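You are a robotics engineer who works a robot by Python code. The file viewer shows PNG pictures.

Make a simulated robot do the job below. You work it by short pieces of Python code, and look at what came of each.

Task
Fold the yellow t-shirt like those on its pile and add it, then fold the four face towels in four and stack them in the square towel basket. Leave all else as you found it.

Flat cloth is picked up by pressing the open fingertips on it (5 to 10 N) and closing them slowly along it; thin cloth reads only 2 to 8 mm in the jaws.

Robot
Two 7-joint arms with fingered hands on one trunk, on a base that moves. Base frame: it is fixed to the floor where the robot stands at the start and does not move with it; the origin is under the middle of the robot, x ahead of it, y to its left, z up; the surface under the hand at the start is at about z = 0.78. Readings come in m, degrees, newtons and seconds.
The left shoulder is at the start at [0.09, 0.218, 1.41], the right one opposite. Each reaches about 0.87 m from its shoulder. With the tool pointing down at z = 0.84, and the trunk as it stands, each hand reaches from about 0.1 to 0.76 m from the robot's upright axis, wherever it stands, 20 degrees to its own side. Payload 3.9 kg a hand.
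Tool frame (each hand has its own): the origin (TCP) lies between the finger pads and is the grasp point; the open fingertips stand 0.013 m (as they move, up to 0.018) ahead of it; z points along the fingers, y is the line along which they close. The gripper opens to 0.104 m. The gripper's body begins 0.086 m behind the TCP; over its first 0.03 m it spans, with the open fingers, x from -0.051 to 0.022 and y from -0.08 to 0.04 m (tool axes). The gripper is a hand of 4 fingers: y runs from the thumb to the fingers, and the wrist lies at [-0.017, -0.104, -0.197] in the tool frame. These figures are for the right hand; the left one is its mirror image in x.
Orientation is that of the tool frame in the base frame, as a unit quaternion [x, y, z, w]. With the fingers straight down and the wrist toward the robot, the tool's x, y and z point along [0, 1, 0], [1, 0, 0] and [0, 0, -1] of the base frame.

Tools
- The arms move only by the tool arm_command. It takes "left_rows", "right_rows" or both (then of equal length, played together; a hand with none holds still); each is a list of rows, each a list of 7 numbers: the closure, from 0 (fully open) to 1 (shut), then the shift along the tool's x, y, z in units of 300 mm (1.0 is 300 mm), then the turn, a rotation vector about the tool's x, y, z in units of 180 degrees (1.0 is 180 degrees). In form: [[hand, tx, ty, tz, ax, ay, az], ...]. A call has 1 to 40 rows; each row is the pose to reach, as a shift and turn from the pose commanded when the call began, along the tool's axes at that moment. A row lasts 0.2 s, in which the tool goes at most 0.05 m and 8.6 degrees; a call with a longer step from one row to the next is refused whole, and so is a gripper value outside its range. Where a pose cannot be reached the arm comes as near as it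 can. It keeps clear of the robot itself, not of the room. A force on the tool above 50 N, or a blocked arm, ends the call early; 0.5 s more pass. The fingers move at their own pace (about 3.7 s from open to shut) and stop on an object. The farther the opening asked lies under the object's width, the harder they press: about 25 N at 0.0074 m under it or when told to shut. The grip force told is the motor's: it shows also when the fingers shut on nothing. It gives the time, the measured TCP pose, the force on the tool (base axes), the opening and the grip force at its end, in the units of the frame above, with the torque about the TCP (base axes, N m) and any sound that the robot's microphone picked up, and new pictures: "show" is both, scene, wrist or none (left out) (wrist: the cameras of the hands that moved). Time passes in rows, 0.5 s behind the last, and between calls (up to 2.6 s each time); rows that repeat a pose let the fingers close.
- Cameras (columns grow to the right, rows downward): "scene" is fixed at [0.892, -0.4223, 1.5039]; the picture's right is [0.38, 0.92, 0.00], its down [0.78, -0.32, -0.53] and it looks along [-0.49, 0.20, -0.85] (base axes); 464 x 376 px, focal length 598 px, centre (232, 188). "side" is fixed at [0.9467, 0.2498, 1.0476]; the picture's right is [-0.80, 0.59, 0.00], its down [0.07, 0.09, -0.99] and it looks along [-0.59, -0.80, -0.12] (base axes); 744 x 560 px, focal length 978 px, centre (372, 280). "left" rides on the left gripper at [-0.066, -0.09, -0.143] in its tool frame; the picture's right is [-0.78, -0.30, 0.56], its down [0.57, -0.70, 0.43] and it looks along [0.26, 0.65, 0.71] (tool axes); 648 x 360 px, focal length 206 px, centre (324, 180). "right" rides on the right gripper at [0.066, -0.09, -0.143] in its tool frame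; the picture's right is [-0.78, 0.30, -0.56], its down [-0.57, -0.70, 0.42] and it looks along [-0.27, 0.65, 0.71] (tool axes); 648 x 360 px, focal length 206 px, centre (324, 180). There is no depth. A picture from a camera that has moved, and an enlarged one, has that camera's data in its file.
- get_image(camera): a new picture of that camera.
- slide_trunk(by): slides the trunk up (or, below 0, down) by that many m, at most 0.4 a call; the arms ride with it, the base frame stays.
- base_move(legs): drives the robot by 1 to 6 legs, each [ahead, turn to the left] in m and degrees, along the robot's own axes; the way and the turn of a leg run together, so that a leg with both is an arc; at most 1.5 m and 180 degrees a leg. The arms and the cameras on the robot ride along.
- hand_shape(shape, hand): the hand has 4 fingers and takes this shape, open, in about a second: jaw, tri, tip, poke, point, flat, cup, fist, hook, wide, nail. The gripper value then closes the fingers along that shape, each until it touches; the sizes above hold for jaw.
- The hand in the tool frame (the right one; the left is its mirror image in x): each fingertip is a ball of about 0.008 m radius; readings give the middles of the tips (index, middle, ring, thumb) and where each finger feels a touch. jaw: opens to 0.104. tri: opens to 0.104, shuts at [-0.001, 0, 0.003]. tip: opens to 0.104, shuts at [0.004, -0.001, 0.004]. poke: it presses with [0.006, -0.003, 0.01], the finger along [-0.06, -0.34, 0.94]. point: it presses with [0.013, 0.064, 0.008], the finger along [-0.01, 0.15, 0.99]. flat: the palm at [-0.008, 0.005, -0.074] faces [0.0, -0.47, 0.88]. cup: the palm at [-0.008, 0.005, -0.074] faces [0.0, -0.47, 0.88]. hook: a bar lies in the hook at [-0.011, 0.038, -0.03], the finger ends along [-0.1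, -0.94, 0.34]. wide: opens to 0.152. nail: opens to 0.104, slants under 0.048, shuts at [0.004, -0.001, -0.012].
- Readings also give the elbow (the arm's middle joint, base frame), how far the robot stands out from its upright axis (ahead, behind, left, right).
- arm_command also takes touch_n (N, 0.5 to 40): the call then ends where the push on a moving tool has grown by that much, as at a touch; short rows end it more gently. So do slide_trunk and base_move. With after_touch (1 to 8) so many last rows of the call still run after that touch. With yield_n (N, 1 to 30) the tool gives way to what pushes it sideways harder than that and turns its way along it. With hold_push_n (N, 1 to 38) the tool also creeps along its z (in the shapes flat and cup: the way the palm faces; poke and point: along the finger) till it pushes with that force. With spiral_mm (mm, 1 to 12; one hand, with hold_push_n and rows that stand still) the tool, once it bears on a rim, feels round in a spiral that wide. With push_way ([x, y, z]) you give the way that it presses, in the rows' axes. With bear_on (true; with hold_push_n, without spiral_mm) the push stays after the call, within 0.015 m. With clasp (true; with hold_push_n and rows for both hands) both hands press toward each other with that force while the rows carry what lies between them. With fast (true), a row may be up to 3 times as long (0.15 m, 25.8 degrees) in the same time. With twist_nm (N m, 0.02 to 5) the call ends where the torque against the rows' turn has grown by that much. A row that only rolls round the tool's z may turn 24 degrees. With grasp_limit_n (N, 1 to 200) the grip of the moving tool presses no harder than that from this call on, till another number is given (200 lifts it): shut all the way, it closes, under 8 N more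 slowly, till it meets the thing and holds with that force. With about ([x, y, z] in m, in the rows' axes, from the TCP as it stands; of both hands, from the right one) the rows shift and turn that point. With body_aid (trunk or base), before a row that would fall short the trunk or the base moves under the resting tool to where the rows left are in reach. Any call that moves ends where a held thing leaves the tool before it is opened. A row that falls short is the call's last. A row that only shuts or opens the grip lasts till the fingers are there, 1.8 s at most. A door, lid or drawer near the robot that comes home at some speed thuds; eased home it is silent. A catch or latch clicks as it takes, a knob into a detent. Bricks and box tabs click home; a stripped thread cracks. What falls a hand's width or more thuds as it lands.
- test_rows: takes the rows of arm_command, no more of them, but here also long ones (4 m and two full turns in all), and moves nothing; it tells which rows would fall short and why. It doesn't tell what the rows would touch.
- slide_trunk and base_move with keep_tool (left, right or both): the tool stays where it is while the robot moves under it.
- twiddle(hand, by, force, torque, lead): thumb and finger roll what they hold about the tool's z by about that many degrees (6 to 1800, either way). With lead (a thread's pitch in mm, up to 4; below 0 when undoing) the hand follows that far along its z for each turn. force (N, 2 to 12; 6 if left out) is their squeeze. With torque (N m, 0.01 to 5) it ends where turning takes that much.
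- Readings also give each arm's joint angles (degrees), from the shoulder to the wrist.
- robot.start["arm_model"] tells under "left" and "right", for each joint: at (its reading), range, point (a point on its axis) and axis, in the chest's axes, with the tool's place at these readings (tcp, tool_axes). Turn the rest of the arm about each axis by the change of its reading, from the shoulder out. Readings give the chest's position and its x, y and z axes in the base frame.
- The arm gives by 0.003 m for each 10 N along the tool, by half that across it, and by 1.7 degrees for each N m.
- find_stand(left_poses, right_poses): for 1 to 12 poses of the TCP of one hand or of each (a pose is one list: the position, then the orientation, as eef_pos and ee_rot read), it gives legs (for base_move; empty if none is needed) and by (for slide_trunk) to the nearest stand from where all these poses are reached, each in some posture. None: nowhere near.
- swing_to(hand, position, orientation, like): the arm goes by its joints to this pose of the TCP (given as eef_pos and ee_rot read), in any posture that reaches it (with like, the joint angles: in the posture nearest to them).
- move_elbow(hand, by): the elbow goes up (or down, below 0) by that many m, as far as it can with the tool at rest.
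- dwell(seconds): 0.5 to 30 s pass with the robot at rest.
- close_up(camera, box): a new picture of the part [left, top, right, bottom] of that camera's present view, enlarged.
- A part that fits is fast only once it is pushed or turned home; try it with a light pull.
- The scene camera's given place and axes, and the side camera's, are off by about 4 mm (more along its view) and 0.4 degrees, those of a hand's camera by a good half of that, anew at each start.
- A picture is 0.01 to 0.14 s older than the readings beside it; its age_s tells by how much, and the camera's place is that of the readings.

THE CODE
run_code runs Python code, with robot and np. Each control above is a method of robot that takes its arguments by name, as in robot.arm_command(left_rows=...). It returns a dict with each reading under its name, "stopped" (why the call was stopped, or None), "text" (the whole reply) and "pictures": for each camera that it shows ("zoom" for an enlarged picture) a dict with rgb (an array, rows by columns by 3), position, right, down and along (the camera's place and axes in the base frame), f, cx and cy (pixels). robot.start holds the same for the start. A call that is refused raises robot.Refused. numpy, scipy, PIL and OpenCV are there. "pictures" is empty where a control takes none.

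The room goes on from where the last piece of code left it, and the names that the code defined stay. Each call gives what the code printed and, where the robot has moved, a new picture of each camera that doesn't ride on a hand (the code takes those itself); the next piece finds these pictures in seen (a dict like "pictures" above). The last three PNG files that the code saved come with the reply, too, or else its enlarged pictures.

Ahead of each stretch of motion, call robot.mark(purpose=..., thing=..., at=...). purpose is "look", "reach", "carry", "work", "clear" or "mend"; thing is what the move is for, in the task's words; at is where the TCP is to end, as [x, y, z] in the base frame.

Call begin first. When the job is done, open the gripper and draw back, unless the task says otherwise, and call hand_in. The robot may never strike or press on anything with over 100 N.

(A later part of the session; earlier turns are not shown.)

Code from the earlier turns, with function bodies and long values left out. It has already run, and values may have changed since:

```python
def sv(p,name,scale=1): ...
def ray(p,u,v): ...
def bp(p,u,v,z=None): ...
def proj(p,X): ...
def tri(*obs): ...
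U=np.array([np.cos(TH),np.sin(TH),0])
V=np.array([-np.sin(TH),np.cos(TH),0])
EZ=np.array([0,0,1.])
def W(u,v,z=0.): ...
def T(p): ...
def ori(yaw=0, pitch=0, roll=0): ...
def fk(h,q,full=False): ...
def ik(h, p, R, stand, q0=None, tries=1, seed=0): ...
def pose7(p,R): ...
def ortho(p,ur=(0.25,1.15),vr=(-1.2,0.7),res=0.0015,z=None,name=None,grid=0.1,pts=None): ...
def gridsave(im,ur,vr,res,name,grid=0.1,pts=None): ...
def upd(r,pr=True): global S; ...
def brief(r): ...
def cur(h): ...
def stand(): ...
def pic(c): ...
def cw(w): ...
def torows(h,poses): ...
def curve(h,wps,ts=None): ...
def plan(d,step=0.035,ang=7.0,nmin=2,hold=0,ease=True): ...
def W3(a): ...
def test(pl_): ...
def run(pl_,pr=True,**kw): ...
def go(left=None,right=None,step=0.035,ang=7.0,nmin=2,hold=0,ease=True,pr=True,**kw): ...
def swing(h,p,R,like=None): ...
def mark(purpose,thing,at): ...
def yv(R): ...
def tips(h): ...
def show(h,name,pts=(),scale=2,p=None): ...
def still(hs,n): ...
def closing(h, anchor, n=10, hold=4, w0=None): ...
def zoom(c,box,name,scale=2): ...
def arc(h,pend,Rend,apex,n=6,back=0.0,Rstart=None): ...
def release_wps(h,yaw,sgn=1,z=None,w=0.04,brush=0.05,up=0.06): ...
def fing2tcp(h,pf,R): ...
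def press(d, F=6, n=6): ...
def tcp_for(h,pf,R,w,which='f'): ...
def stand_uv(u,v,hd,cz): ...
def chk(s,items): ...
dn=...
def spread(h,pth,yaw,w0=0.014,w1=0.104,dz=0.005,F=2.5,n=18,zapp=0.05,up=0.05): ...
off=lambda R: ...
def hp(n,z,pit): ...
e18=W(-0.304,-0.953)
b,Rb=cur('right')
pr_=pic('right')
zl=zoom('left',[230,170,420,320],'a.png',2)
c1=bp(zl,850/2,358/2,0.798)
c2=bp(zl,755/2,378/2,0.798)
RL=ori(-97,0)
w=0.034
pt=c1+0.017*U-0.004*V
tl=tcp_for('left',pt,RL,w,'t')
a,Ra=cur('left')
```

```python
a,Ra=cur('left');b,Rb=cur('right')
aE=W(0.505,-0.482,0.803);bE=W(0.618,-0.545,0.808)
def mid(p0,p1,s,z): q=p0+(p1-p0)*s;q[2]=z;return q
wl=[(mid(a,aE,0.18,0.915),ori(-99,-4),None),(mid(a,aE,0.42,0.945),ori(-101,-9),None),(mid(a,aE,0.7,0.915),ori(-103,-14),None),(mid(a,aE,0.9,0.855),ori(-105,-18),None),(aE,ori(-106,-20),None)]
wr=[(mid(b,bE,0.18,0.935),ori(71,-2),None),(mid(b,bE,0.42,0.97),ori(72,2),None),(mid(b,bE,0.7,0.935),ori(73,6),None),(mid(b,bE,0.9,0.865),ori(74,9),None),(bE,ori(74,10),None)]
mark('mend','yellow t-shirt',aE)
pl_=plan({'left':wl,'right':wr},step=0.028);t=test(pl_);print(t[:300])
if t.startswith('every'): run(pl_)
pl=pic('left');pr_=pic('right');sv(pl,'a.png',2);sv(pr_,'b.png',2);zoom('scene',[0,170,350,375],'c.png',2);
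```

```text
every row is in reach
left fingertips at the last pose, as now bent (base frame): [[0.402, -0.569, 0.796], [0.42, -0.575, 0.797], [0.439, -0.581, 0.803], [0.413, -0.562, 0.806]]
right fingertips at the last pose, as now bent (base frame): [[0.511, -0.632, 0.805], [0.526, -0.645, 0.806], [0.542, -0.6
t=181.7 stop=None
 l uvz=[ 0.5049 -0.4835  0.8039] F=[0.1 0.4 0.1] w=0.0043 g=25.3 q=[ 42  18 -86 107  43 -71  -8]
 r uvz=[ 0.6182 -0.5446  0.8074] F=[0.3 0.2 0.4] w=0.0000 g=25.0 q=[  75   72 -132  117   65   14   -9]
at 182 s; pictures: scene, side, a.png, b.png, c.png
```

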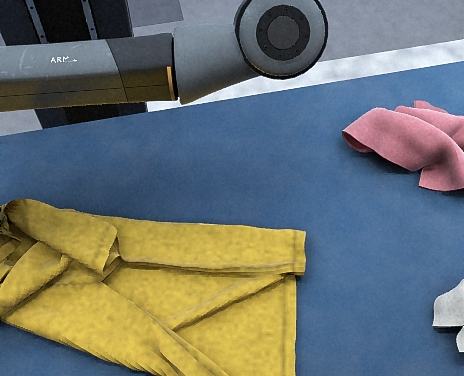

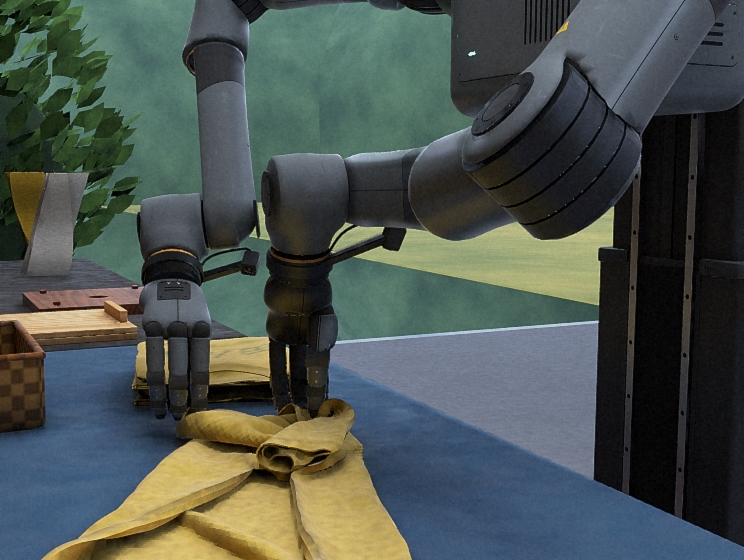

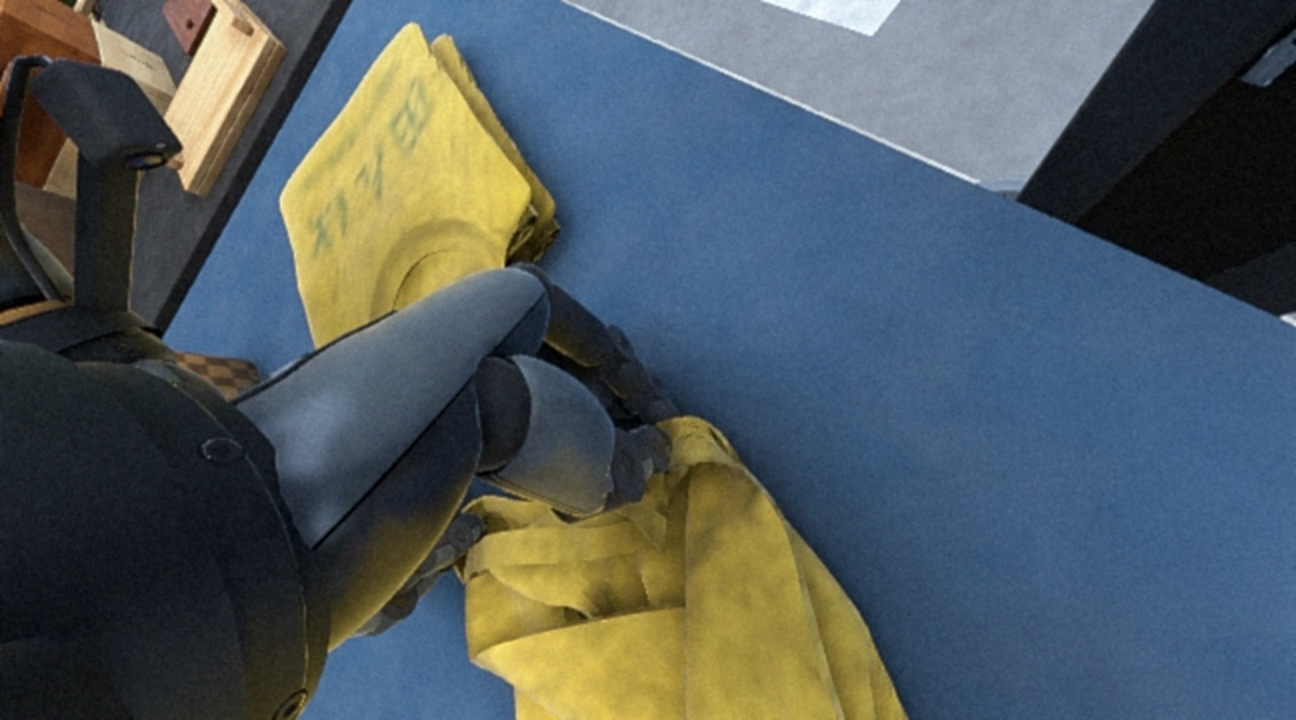

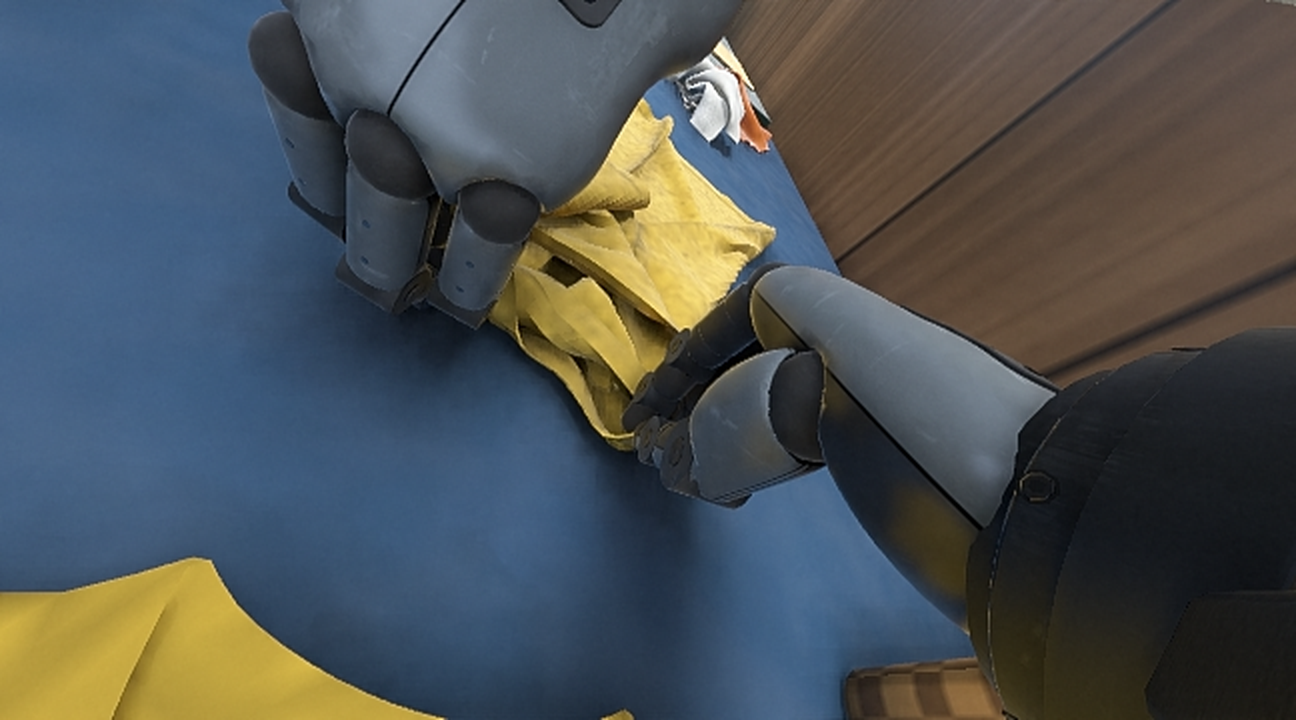

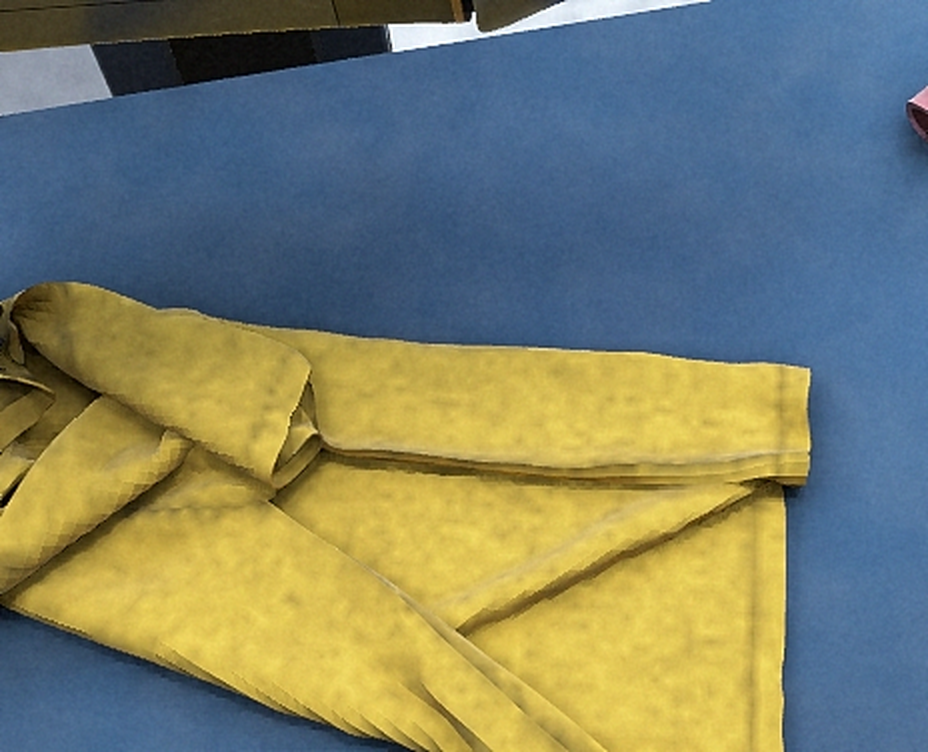

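```python
a,Ra=cur('left');b,Rb=cur('right')
mark('clear','yellow t-shirt',W(0.60,-0.2,0.98))
go(left=[(a+0.012*e18+0.003*EZ,ori(-106,-8),cw(0.03))],right=[(b+0.008*e18,ori(74,2),cw(0.03))],nmin=6,ease=False,pr=False)
a,Ra=cur('left');b,Rb=cur('right')
go(left=[(a+0.06*EZ+0.015*e18,Ra,None),(W(0.60,-0.16,0.98),ori(-45,0),cw(0.036))],right=[(b+0.07*EZ+0.01*e18,Rb,None),(W(0.63,-0.55,0.98),ori(40,0),cw(0.036))])
pl=pic('left');pr_=pic('right');kw=dict(ur=(0.38,0.92),vr=(-0.68,0.02),res=0.0006,grid=0.05,z=0.788)
ortho(pr_,name='a.png',**kw);ortho(pl,name='b.png',**kw);ortho(pic('scene'),name='c.png',**kw);
```

```text
t=187.1 stop=None
 l uvz=[ 0.5413 -0.3583  0.9633] F=[-0.4 -0.1  0.2] w=0.0320 g=0.1 q=[ -9  13 -44 144  14 -95 -16]
 r uvz=[ 0.6198 -0.5579  0.9694] F=[ 0.  -0.1  0.2] w=0.0342 g=0.0 q=[  98  100 -137  144   40  -17   35]
  off left [-0.0587 -0.1983 -0.0167] 21.2
  off right [-0.0102 -0.0079 -0.0106] 10.2
at 187 s; pictures: scene, side, a.png, b.png, c.png
```

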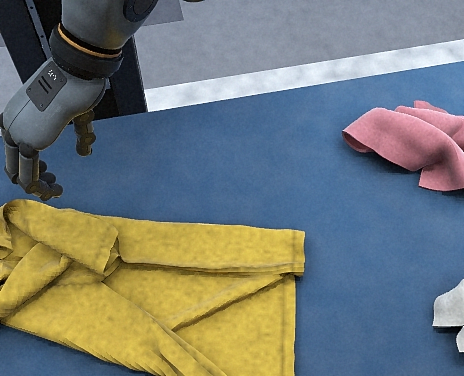

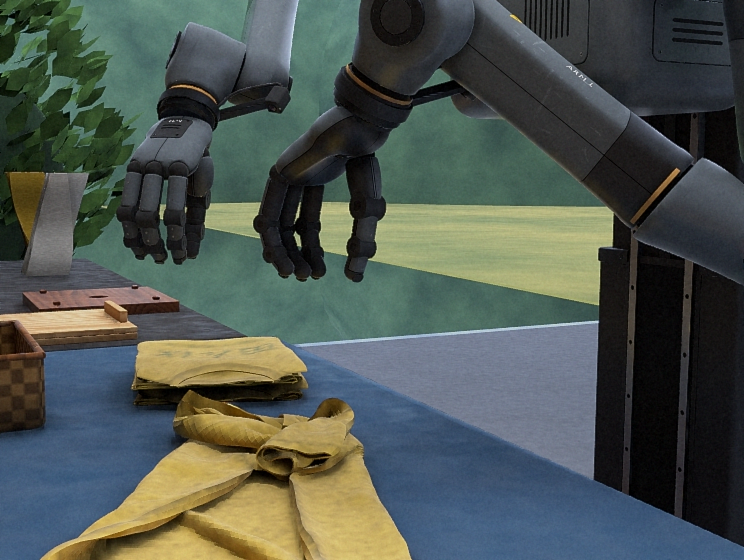

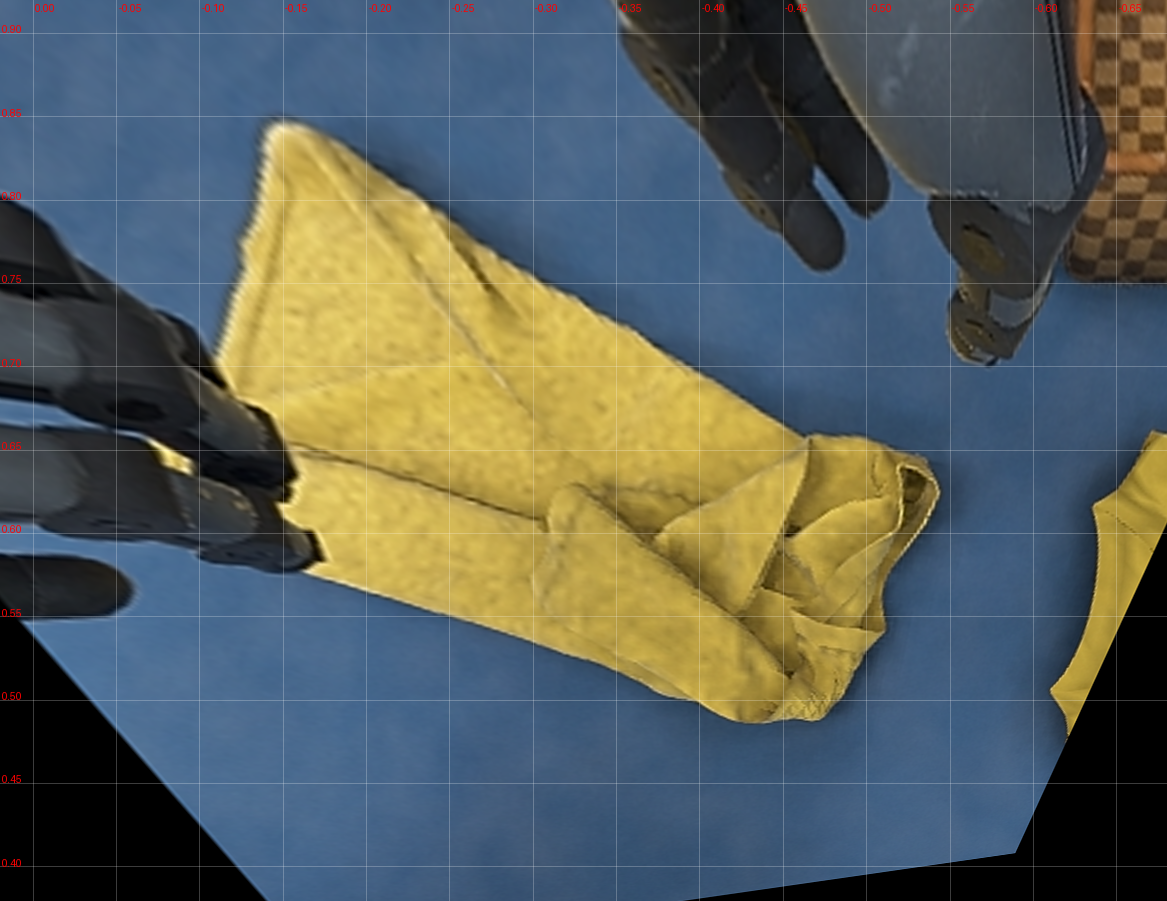

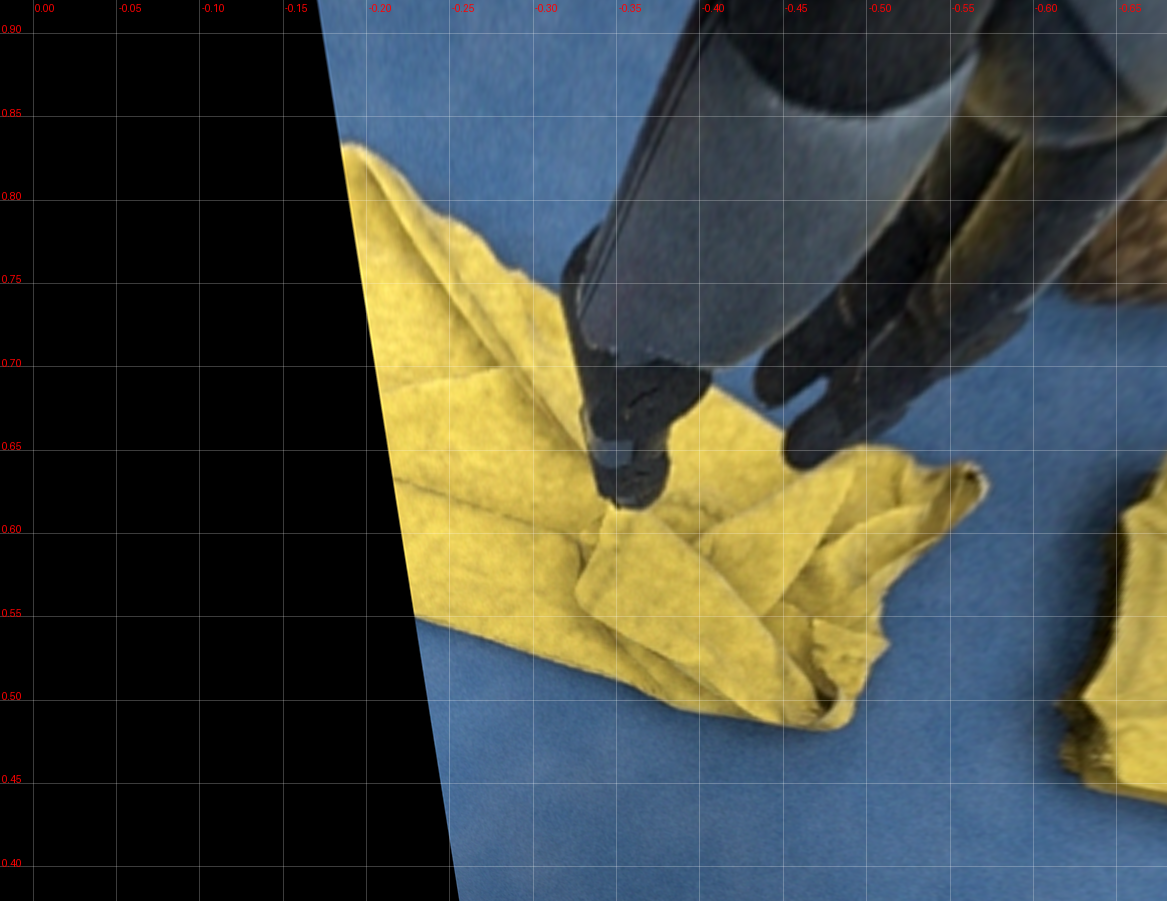

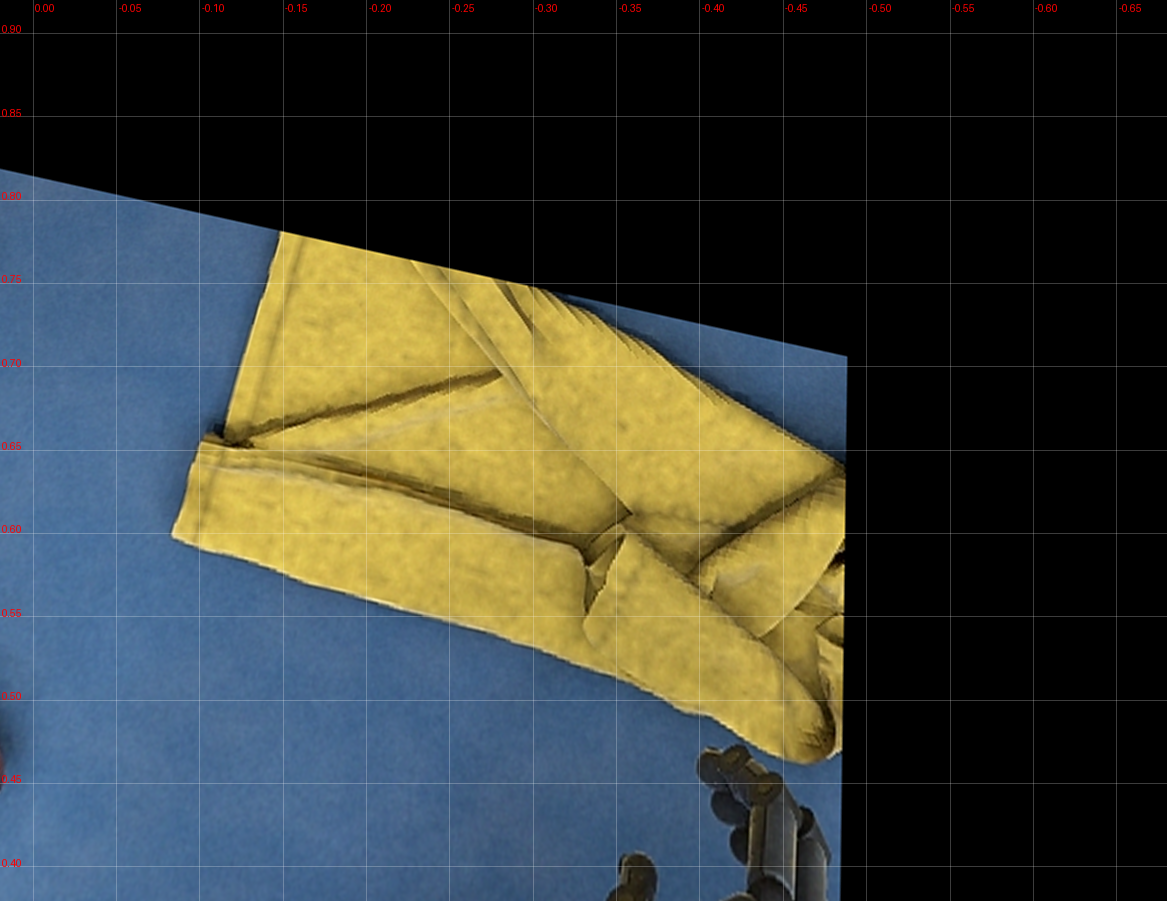

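```python
sv(pr_,'a.png',2);zr=zoom('right',[120,130,300,290],'b.png',2);zs=zoom('side',[150,370,380,520],'c.png',1.7)
```

```text
at 187 s; pictures: a.png, b.png, c.png
```

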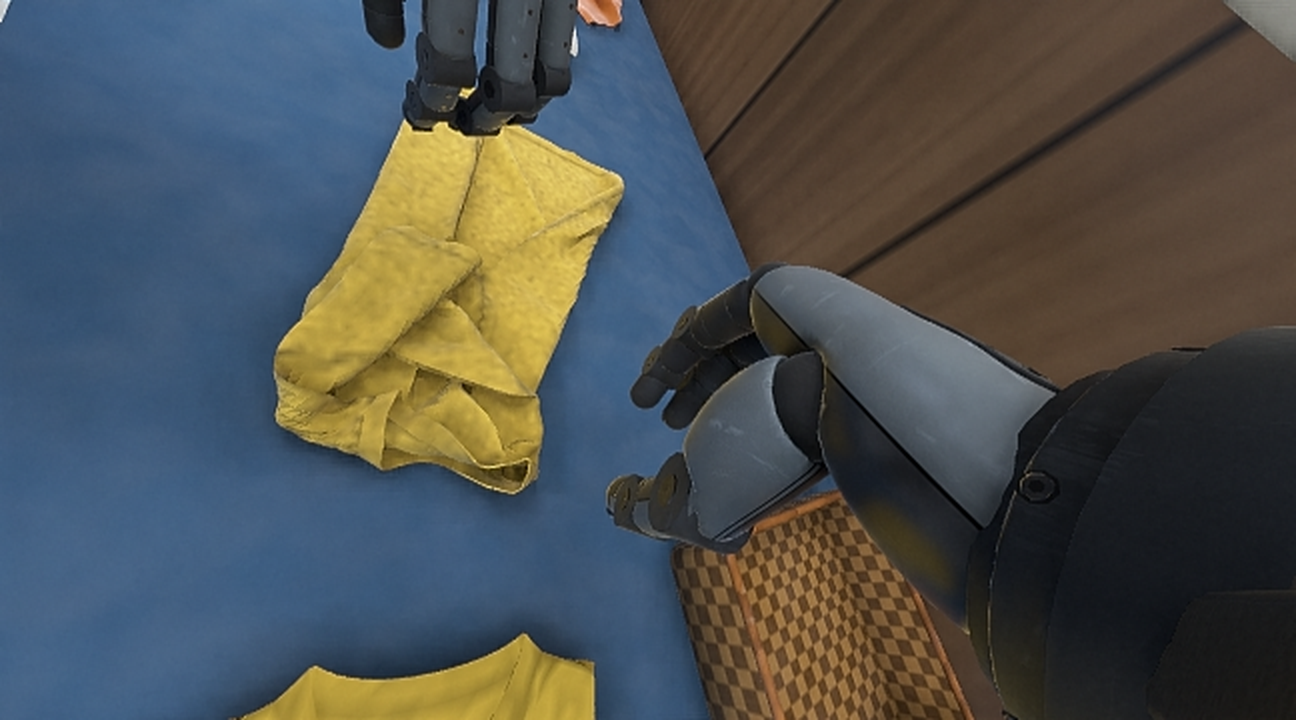

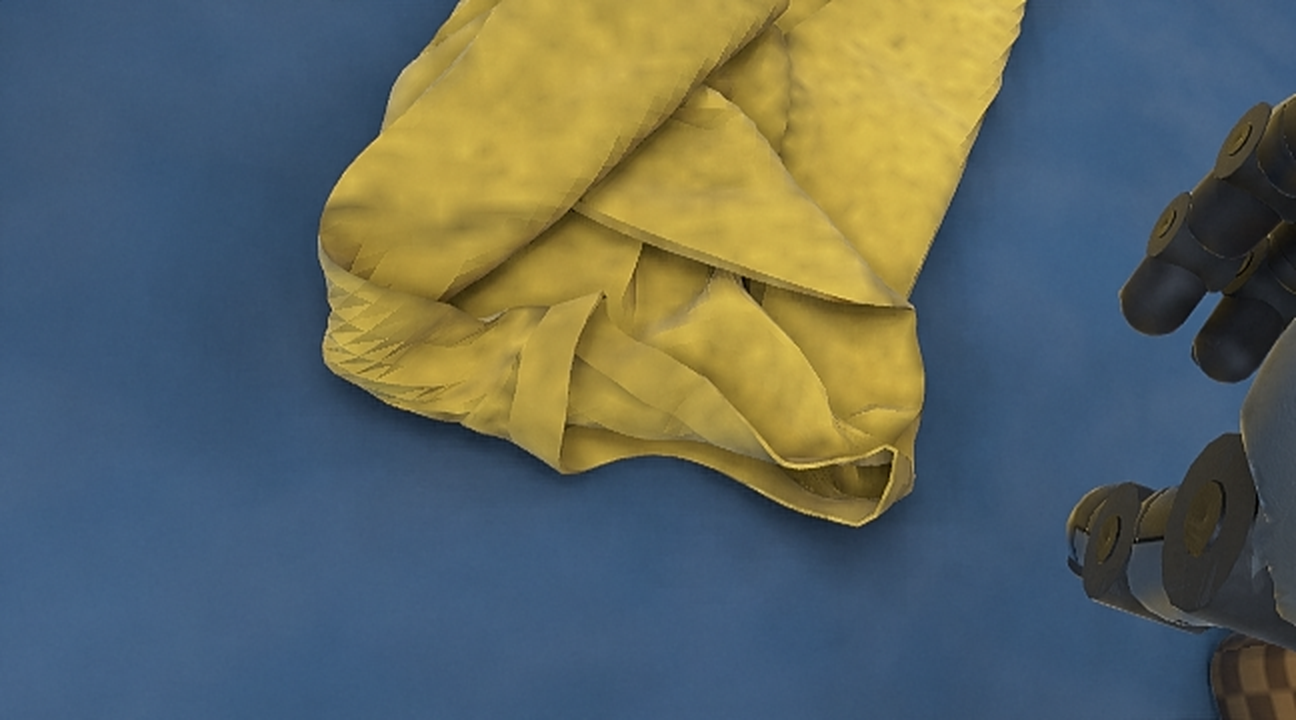

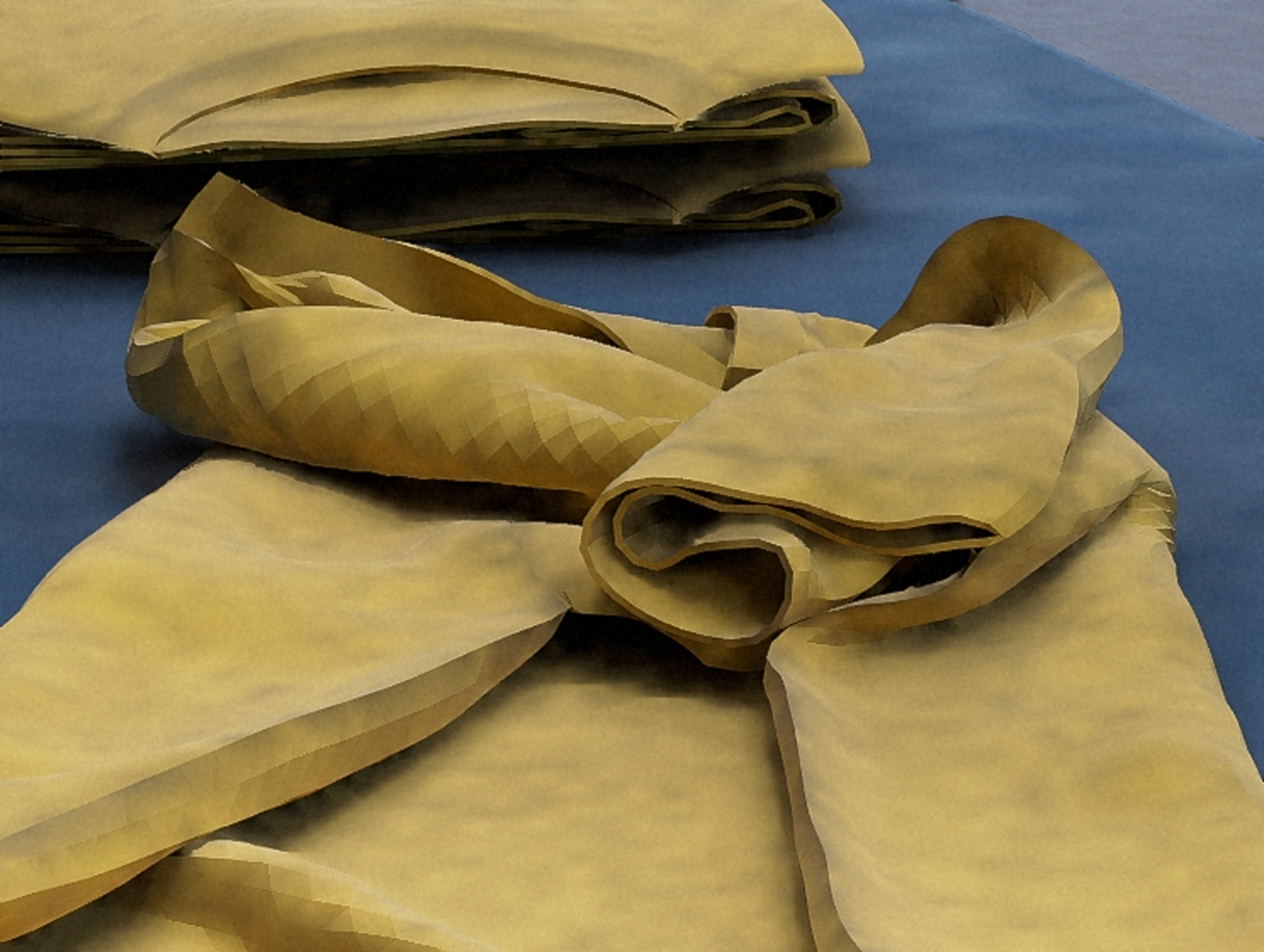

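```python
e20=W(-0.30,-0.954);n20=W(0.954,-0.30)
mark('mend','yellow t-shirt',W(0.82,-0.16,0.80))
upd(robot.base_move(legs=[[-0.07,0]]),False)
pL=W(0.80,-0.15,0.90);RL=ori(-80,0);pR=W(0.635,-0.135,0.90);RR=ori(60,-8)
s=stand();eL,qL=ik('left',pL,RL,s,q0=[50,50,-60,80,90,-40,-30]);eR,qR=ik('right',pR,RR,s,q0=[55,5,-75,65,50,-40,10]);print(eL,np.round(qL),eR,np.round(qR))
pl_=plan({'left':[(W(0.62,-0.25,0.95),ori(-70,0),cw(0.034)),(pL,RL,None)]});t=test(pl_);print(t[:300])
if t.startswith('every'):
    run(pl_,pr=False);swing('right',pR,RR,qR)
    pl=show('left','a.png',dn('left',0.782));pr_=show('right','b.png',dn('right',0.786))
```

```text
0.0002977065927276279 [ 58.  52. -63.  66. 114. -60. -68.] 8.767513703557119e-06 [ 61.   3. -74.  77.  47. -60.  26.]
every row is in reach
left fingertips at the last pose, as now bent (base frame): [[0.752, -0.311, 0.897], [0.772, -0.311, 0.897], [0.793, -0.312, 0.9], [0.761, -0.262, 0.898]]
t=195.3 stop=None
 l uvz=[ 0.799  -0.1506  0.9007] F=[-0.3  0.3  0. ] w=0.0338 g=0.1 q=[ 40  23  -6  63  61 -89 -69]
 r uvz=[ 0.6351 -0.1348  0.8997] F=[ 0.1 -0.3  0.1] w=0.0342 g=0.0 q=[ 62   4 -75  77  47 -60  26]
at 195 s; pictures: scene, side, a.png, b.png
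```

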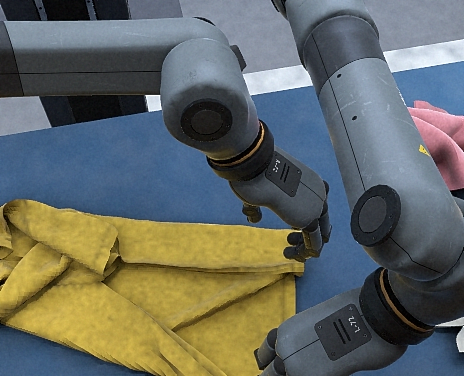

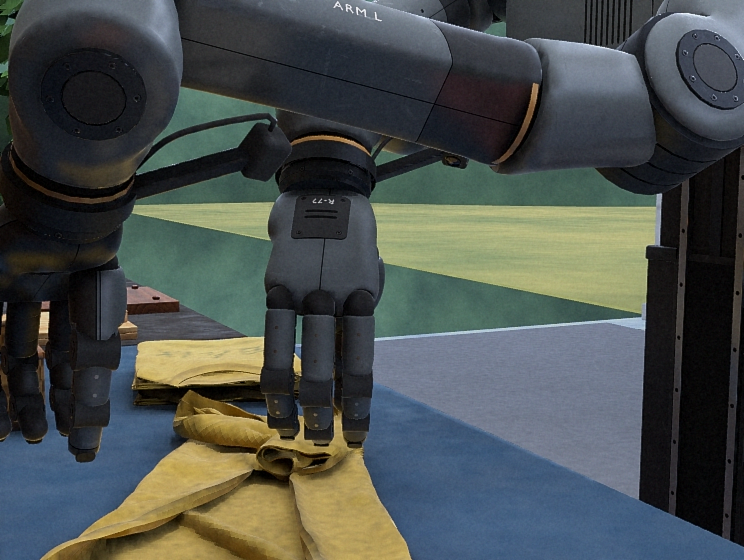

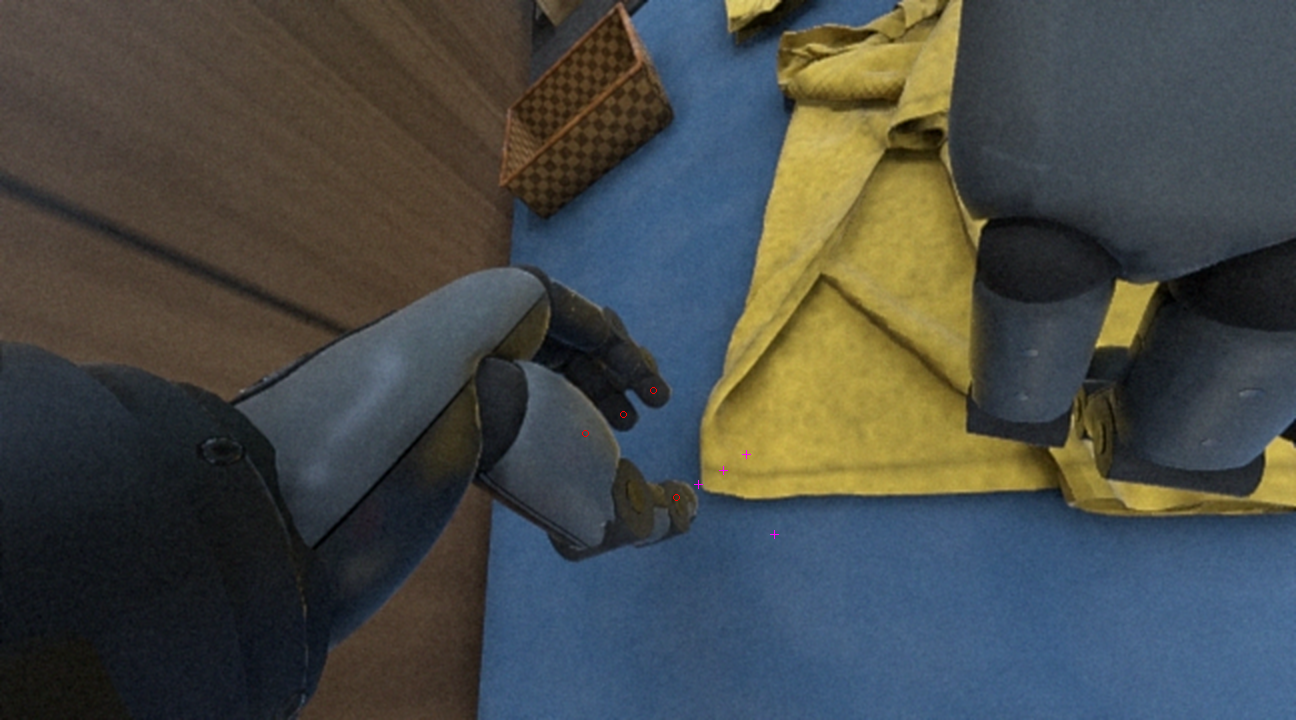

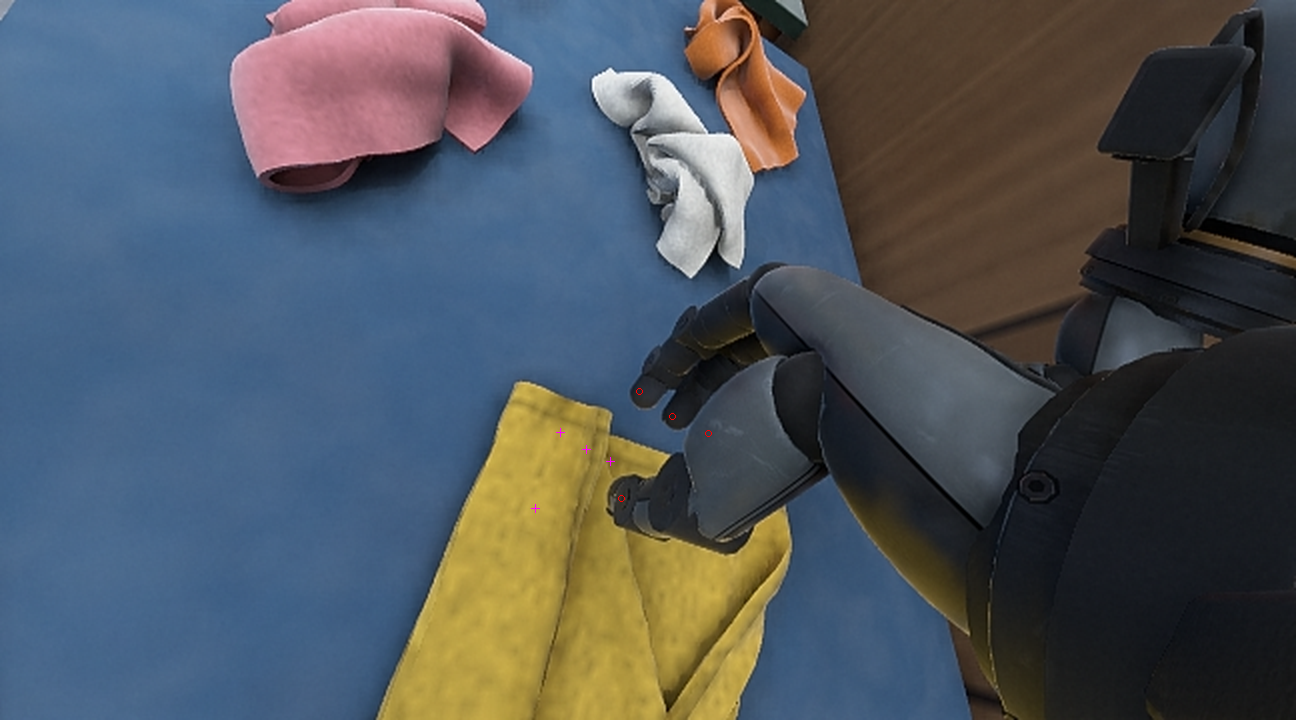

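```python
print(T(bp(pl,702/2,487/2,0.784)),T(bp(pr_,610/2,410/2,0.79)))
RR=ori(65,-10)
tr=tcp_for('right',W(0.644,-0.119,0.801),RR,0.034,'f')
go(left=[(W(0.803,-0.188,0.83),RL,None),(W(0.803,-0.188,0.797),RL,None)],right=[(tr+0.03*EZ,RR,None),(tr+0.003*EZ,RR,None)],step=0.025,pr=False)
run(still(['left'],6),hold_push_n=6,pr=False)
run(still(['right'],8),hold_push_n=1.5)
b,Rb=cur('right')
run(plan({'right':[(b-0.15*n20,Rb,None)]},step=0.012),hold_push_n=1.5)
zoom('scene',[110,130,370,375],'c.png',2);sv(pic('left'),'a.png',2)
```

```text
[ 0.83177715 -0.16638663  0.784     ] [ 0.67449773 -0.0923695   0.79      ]
t=200.2 stop=None
 l uvz=[ 0.8043 -0.1878  0.7925] F=[-1.3  0.8  5.3] w=0.0346 g=0.0 q=[ 47  16 -11  37  61 -73 -82]
 r uvz=[ 0.6331 -0.1413  0.8081] F=[ 0.3 -0.1  0.2] w=0.0364 g=0.2 q=[ 59  -2 -82  62  52 -49  16]
  off right [-0.0001 -0.0003 -0.0035] 0.0
t=203.4 stop=None
 l uvz=[ 0.8043 -0.188   0.7925] F=[-1.3  0.3  5. ] w=0.0346 g=0.2 q=[ 47  16 -11  37  61 -73 -82]
 r uvz=[ 0.4888 -0.0984  0.8021] F=[ 0.6 -0.3  0.1] w=0.0364 g=0.1 q=[ 50  -5 -89  78  32 -57  37]
  off right [-0.0011 -0.0021 -0.006 ] 0.2
at 204 s; pictures: scene, side, c.png, a.png
```

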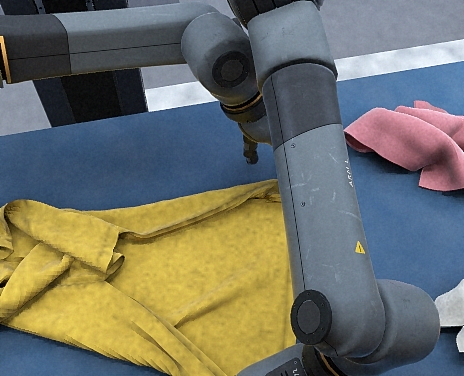

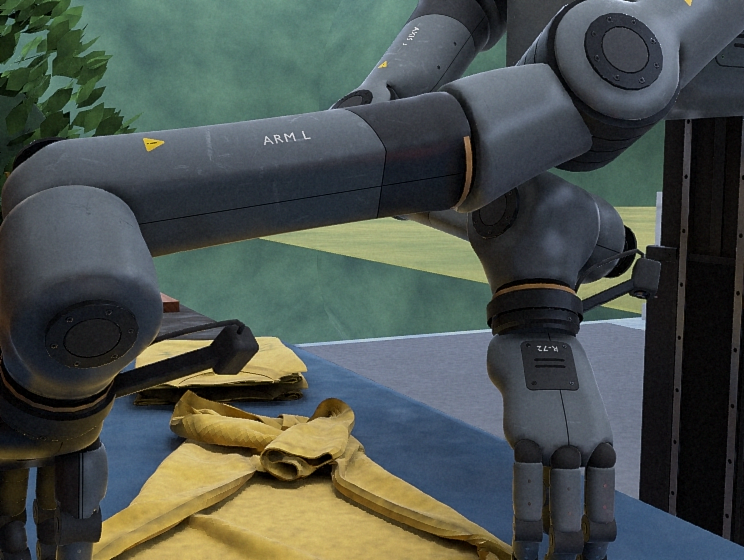

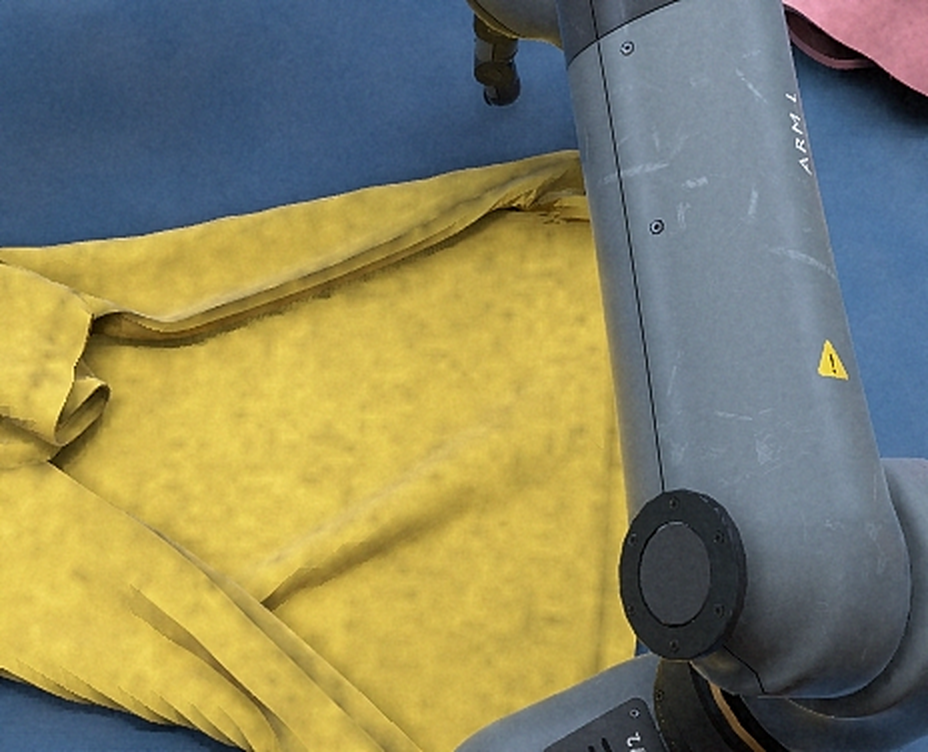

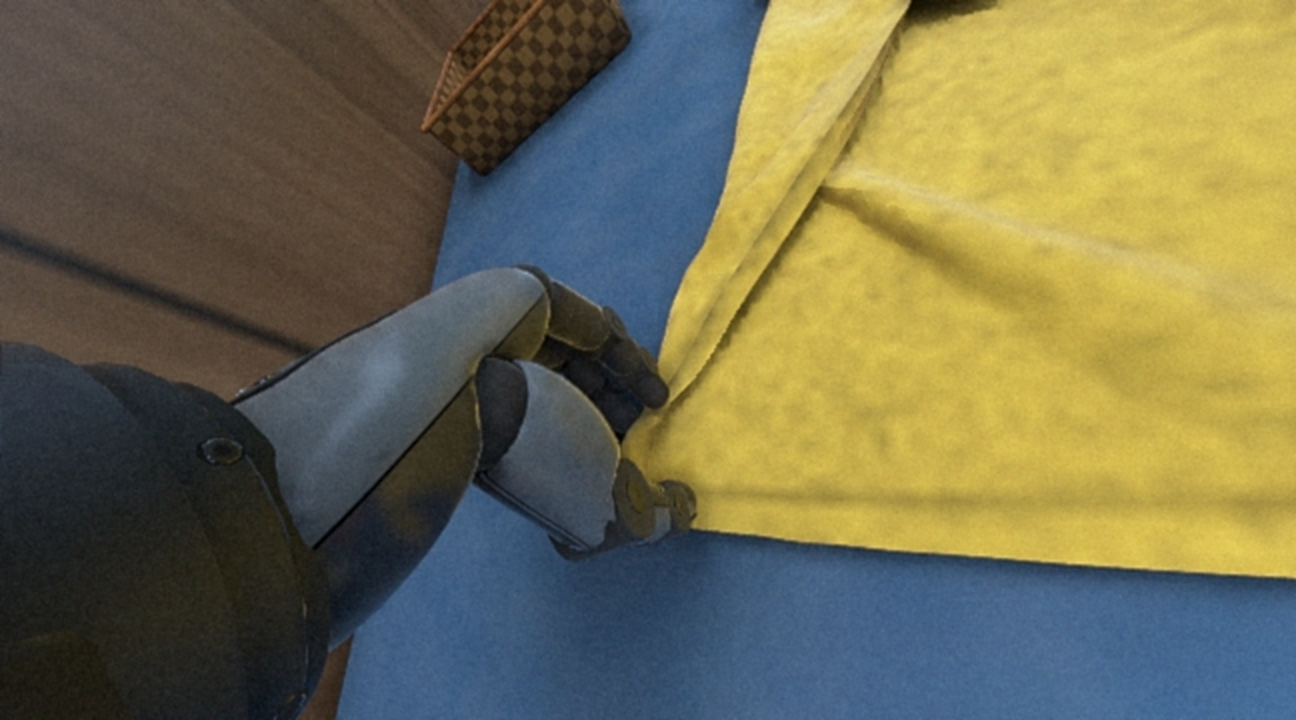

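```python
a,Ra=cur('left');b,Rb=cur('right')
mark('mend','yellow t-shirt',W(0.555,-0.34,0.82))
pl_=plan({'left':[(a+0.05*EZ,Ra,cw(0.04)),(W(0.74,-0.15,0.89),ori(-78,0),None),(W(0.56,-0.30,0.88),ori(-75,0),cw(0.036))],'right':[(b+0.06*EZ-0.02*V,Rb,cw(0.04)),(W(0.56,-0.34,0.89),ori(45,0),None),(W(0.645,-0.49,0.88),ori(40,0),cw(0.036))]});t=test(pl_);print(t[:300])
if t.startswith('every'):
    run(pl_)
    pl=show('left','a.png',dn('left',0.80));pr_=show('right','b.png',dn('right',0.80))
```

```text
every row is in reach
left fingertips at the last pose, as now bent (base frame): [[0.492, -0.418, 0.874], [0.512, -0.417, 0.874], [0.533, -0.415, 0.877], [0.497, -0.367, 0.875]]
right fingertips at the last pose, as now bent (base frame): [[0.57, -0.574, 0.874], [0.58, -0.591, 0.874], [0.591, -0.60
t=208.2 stop=None
 l uvz=[ 0.5596 -0.3004  0.8776] F=[-0.1  0.5  0.3] w=0.0367 g=0.0 q=[ -2  23 -27 125  42 -81 -34]
 r uvz=[ 0.6473 -0.4901  0.8786] F=[ 0.1 -0.2 -0.1] w=0.0367 g=0.1 q=[ 40  67 -74 120  35 -37  40]
at 208 s; pictures: scene, side, a.png, b.png
```

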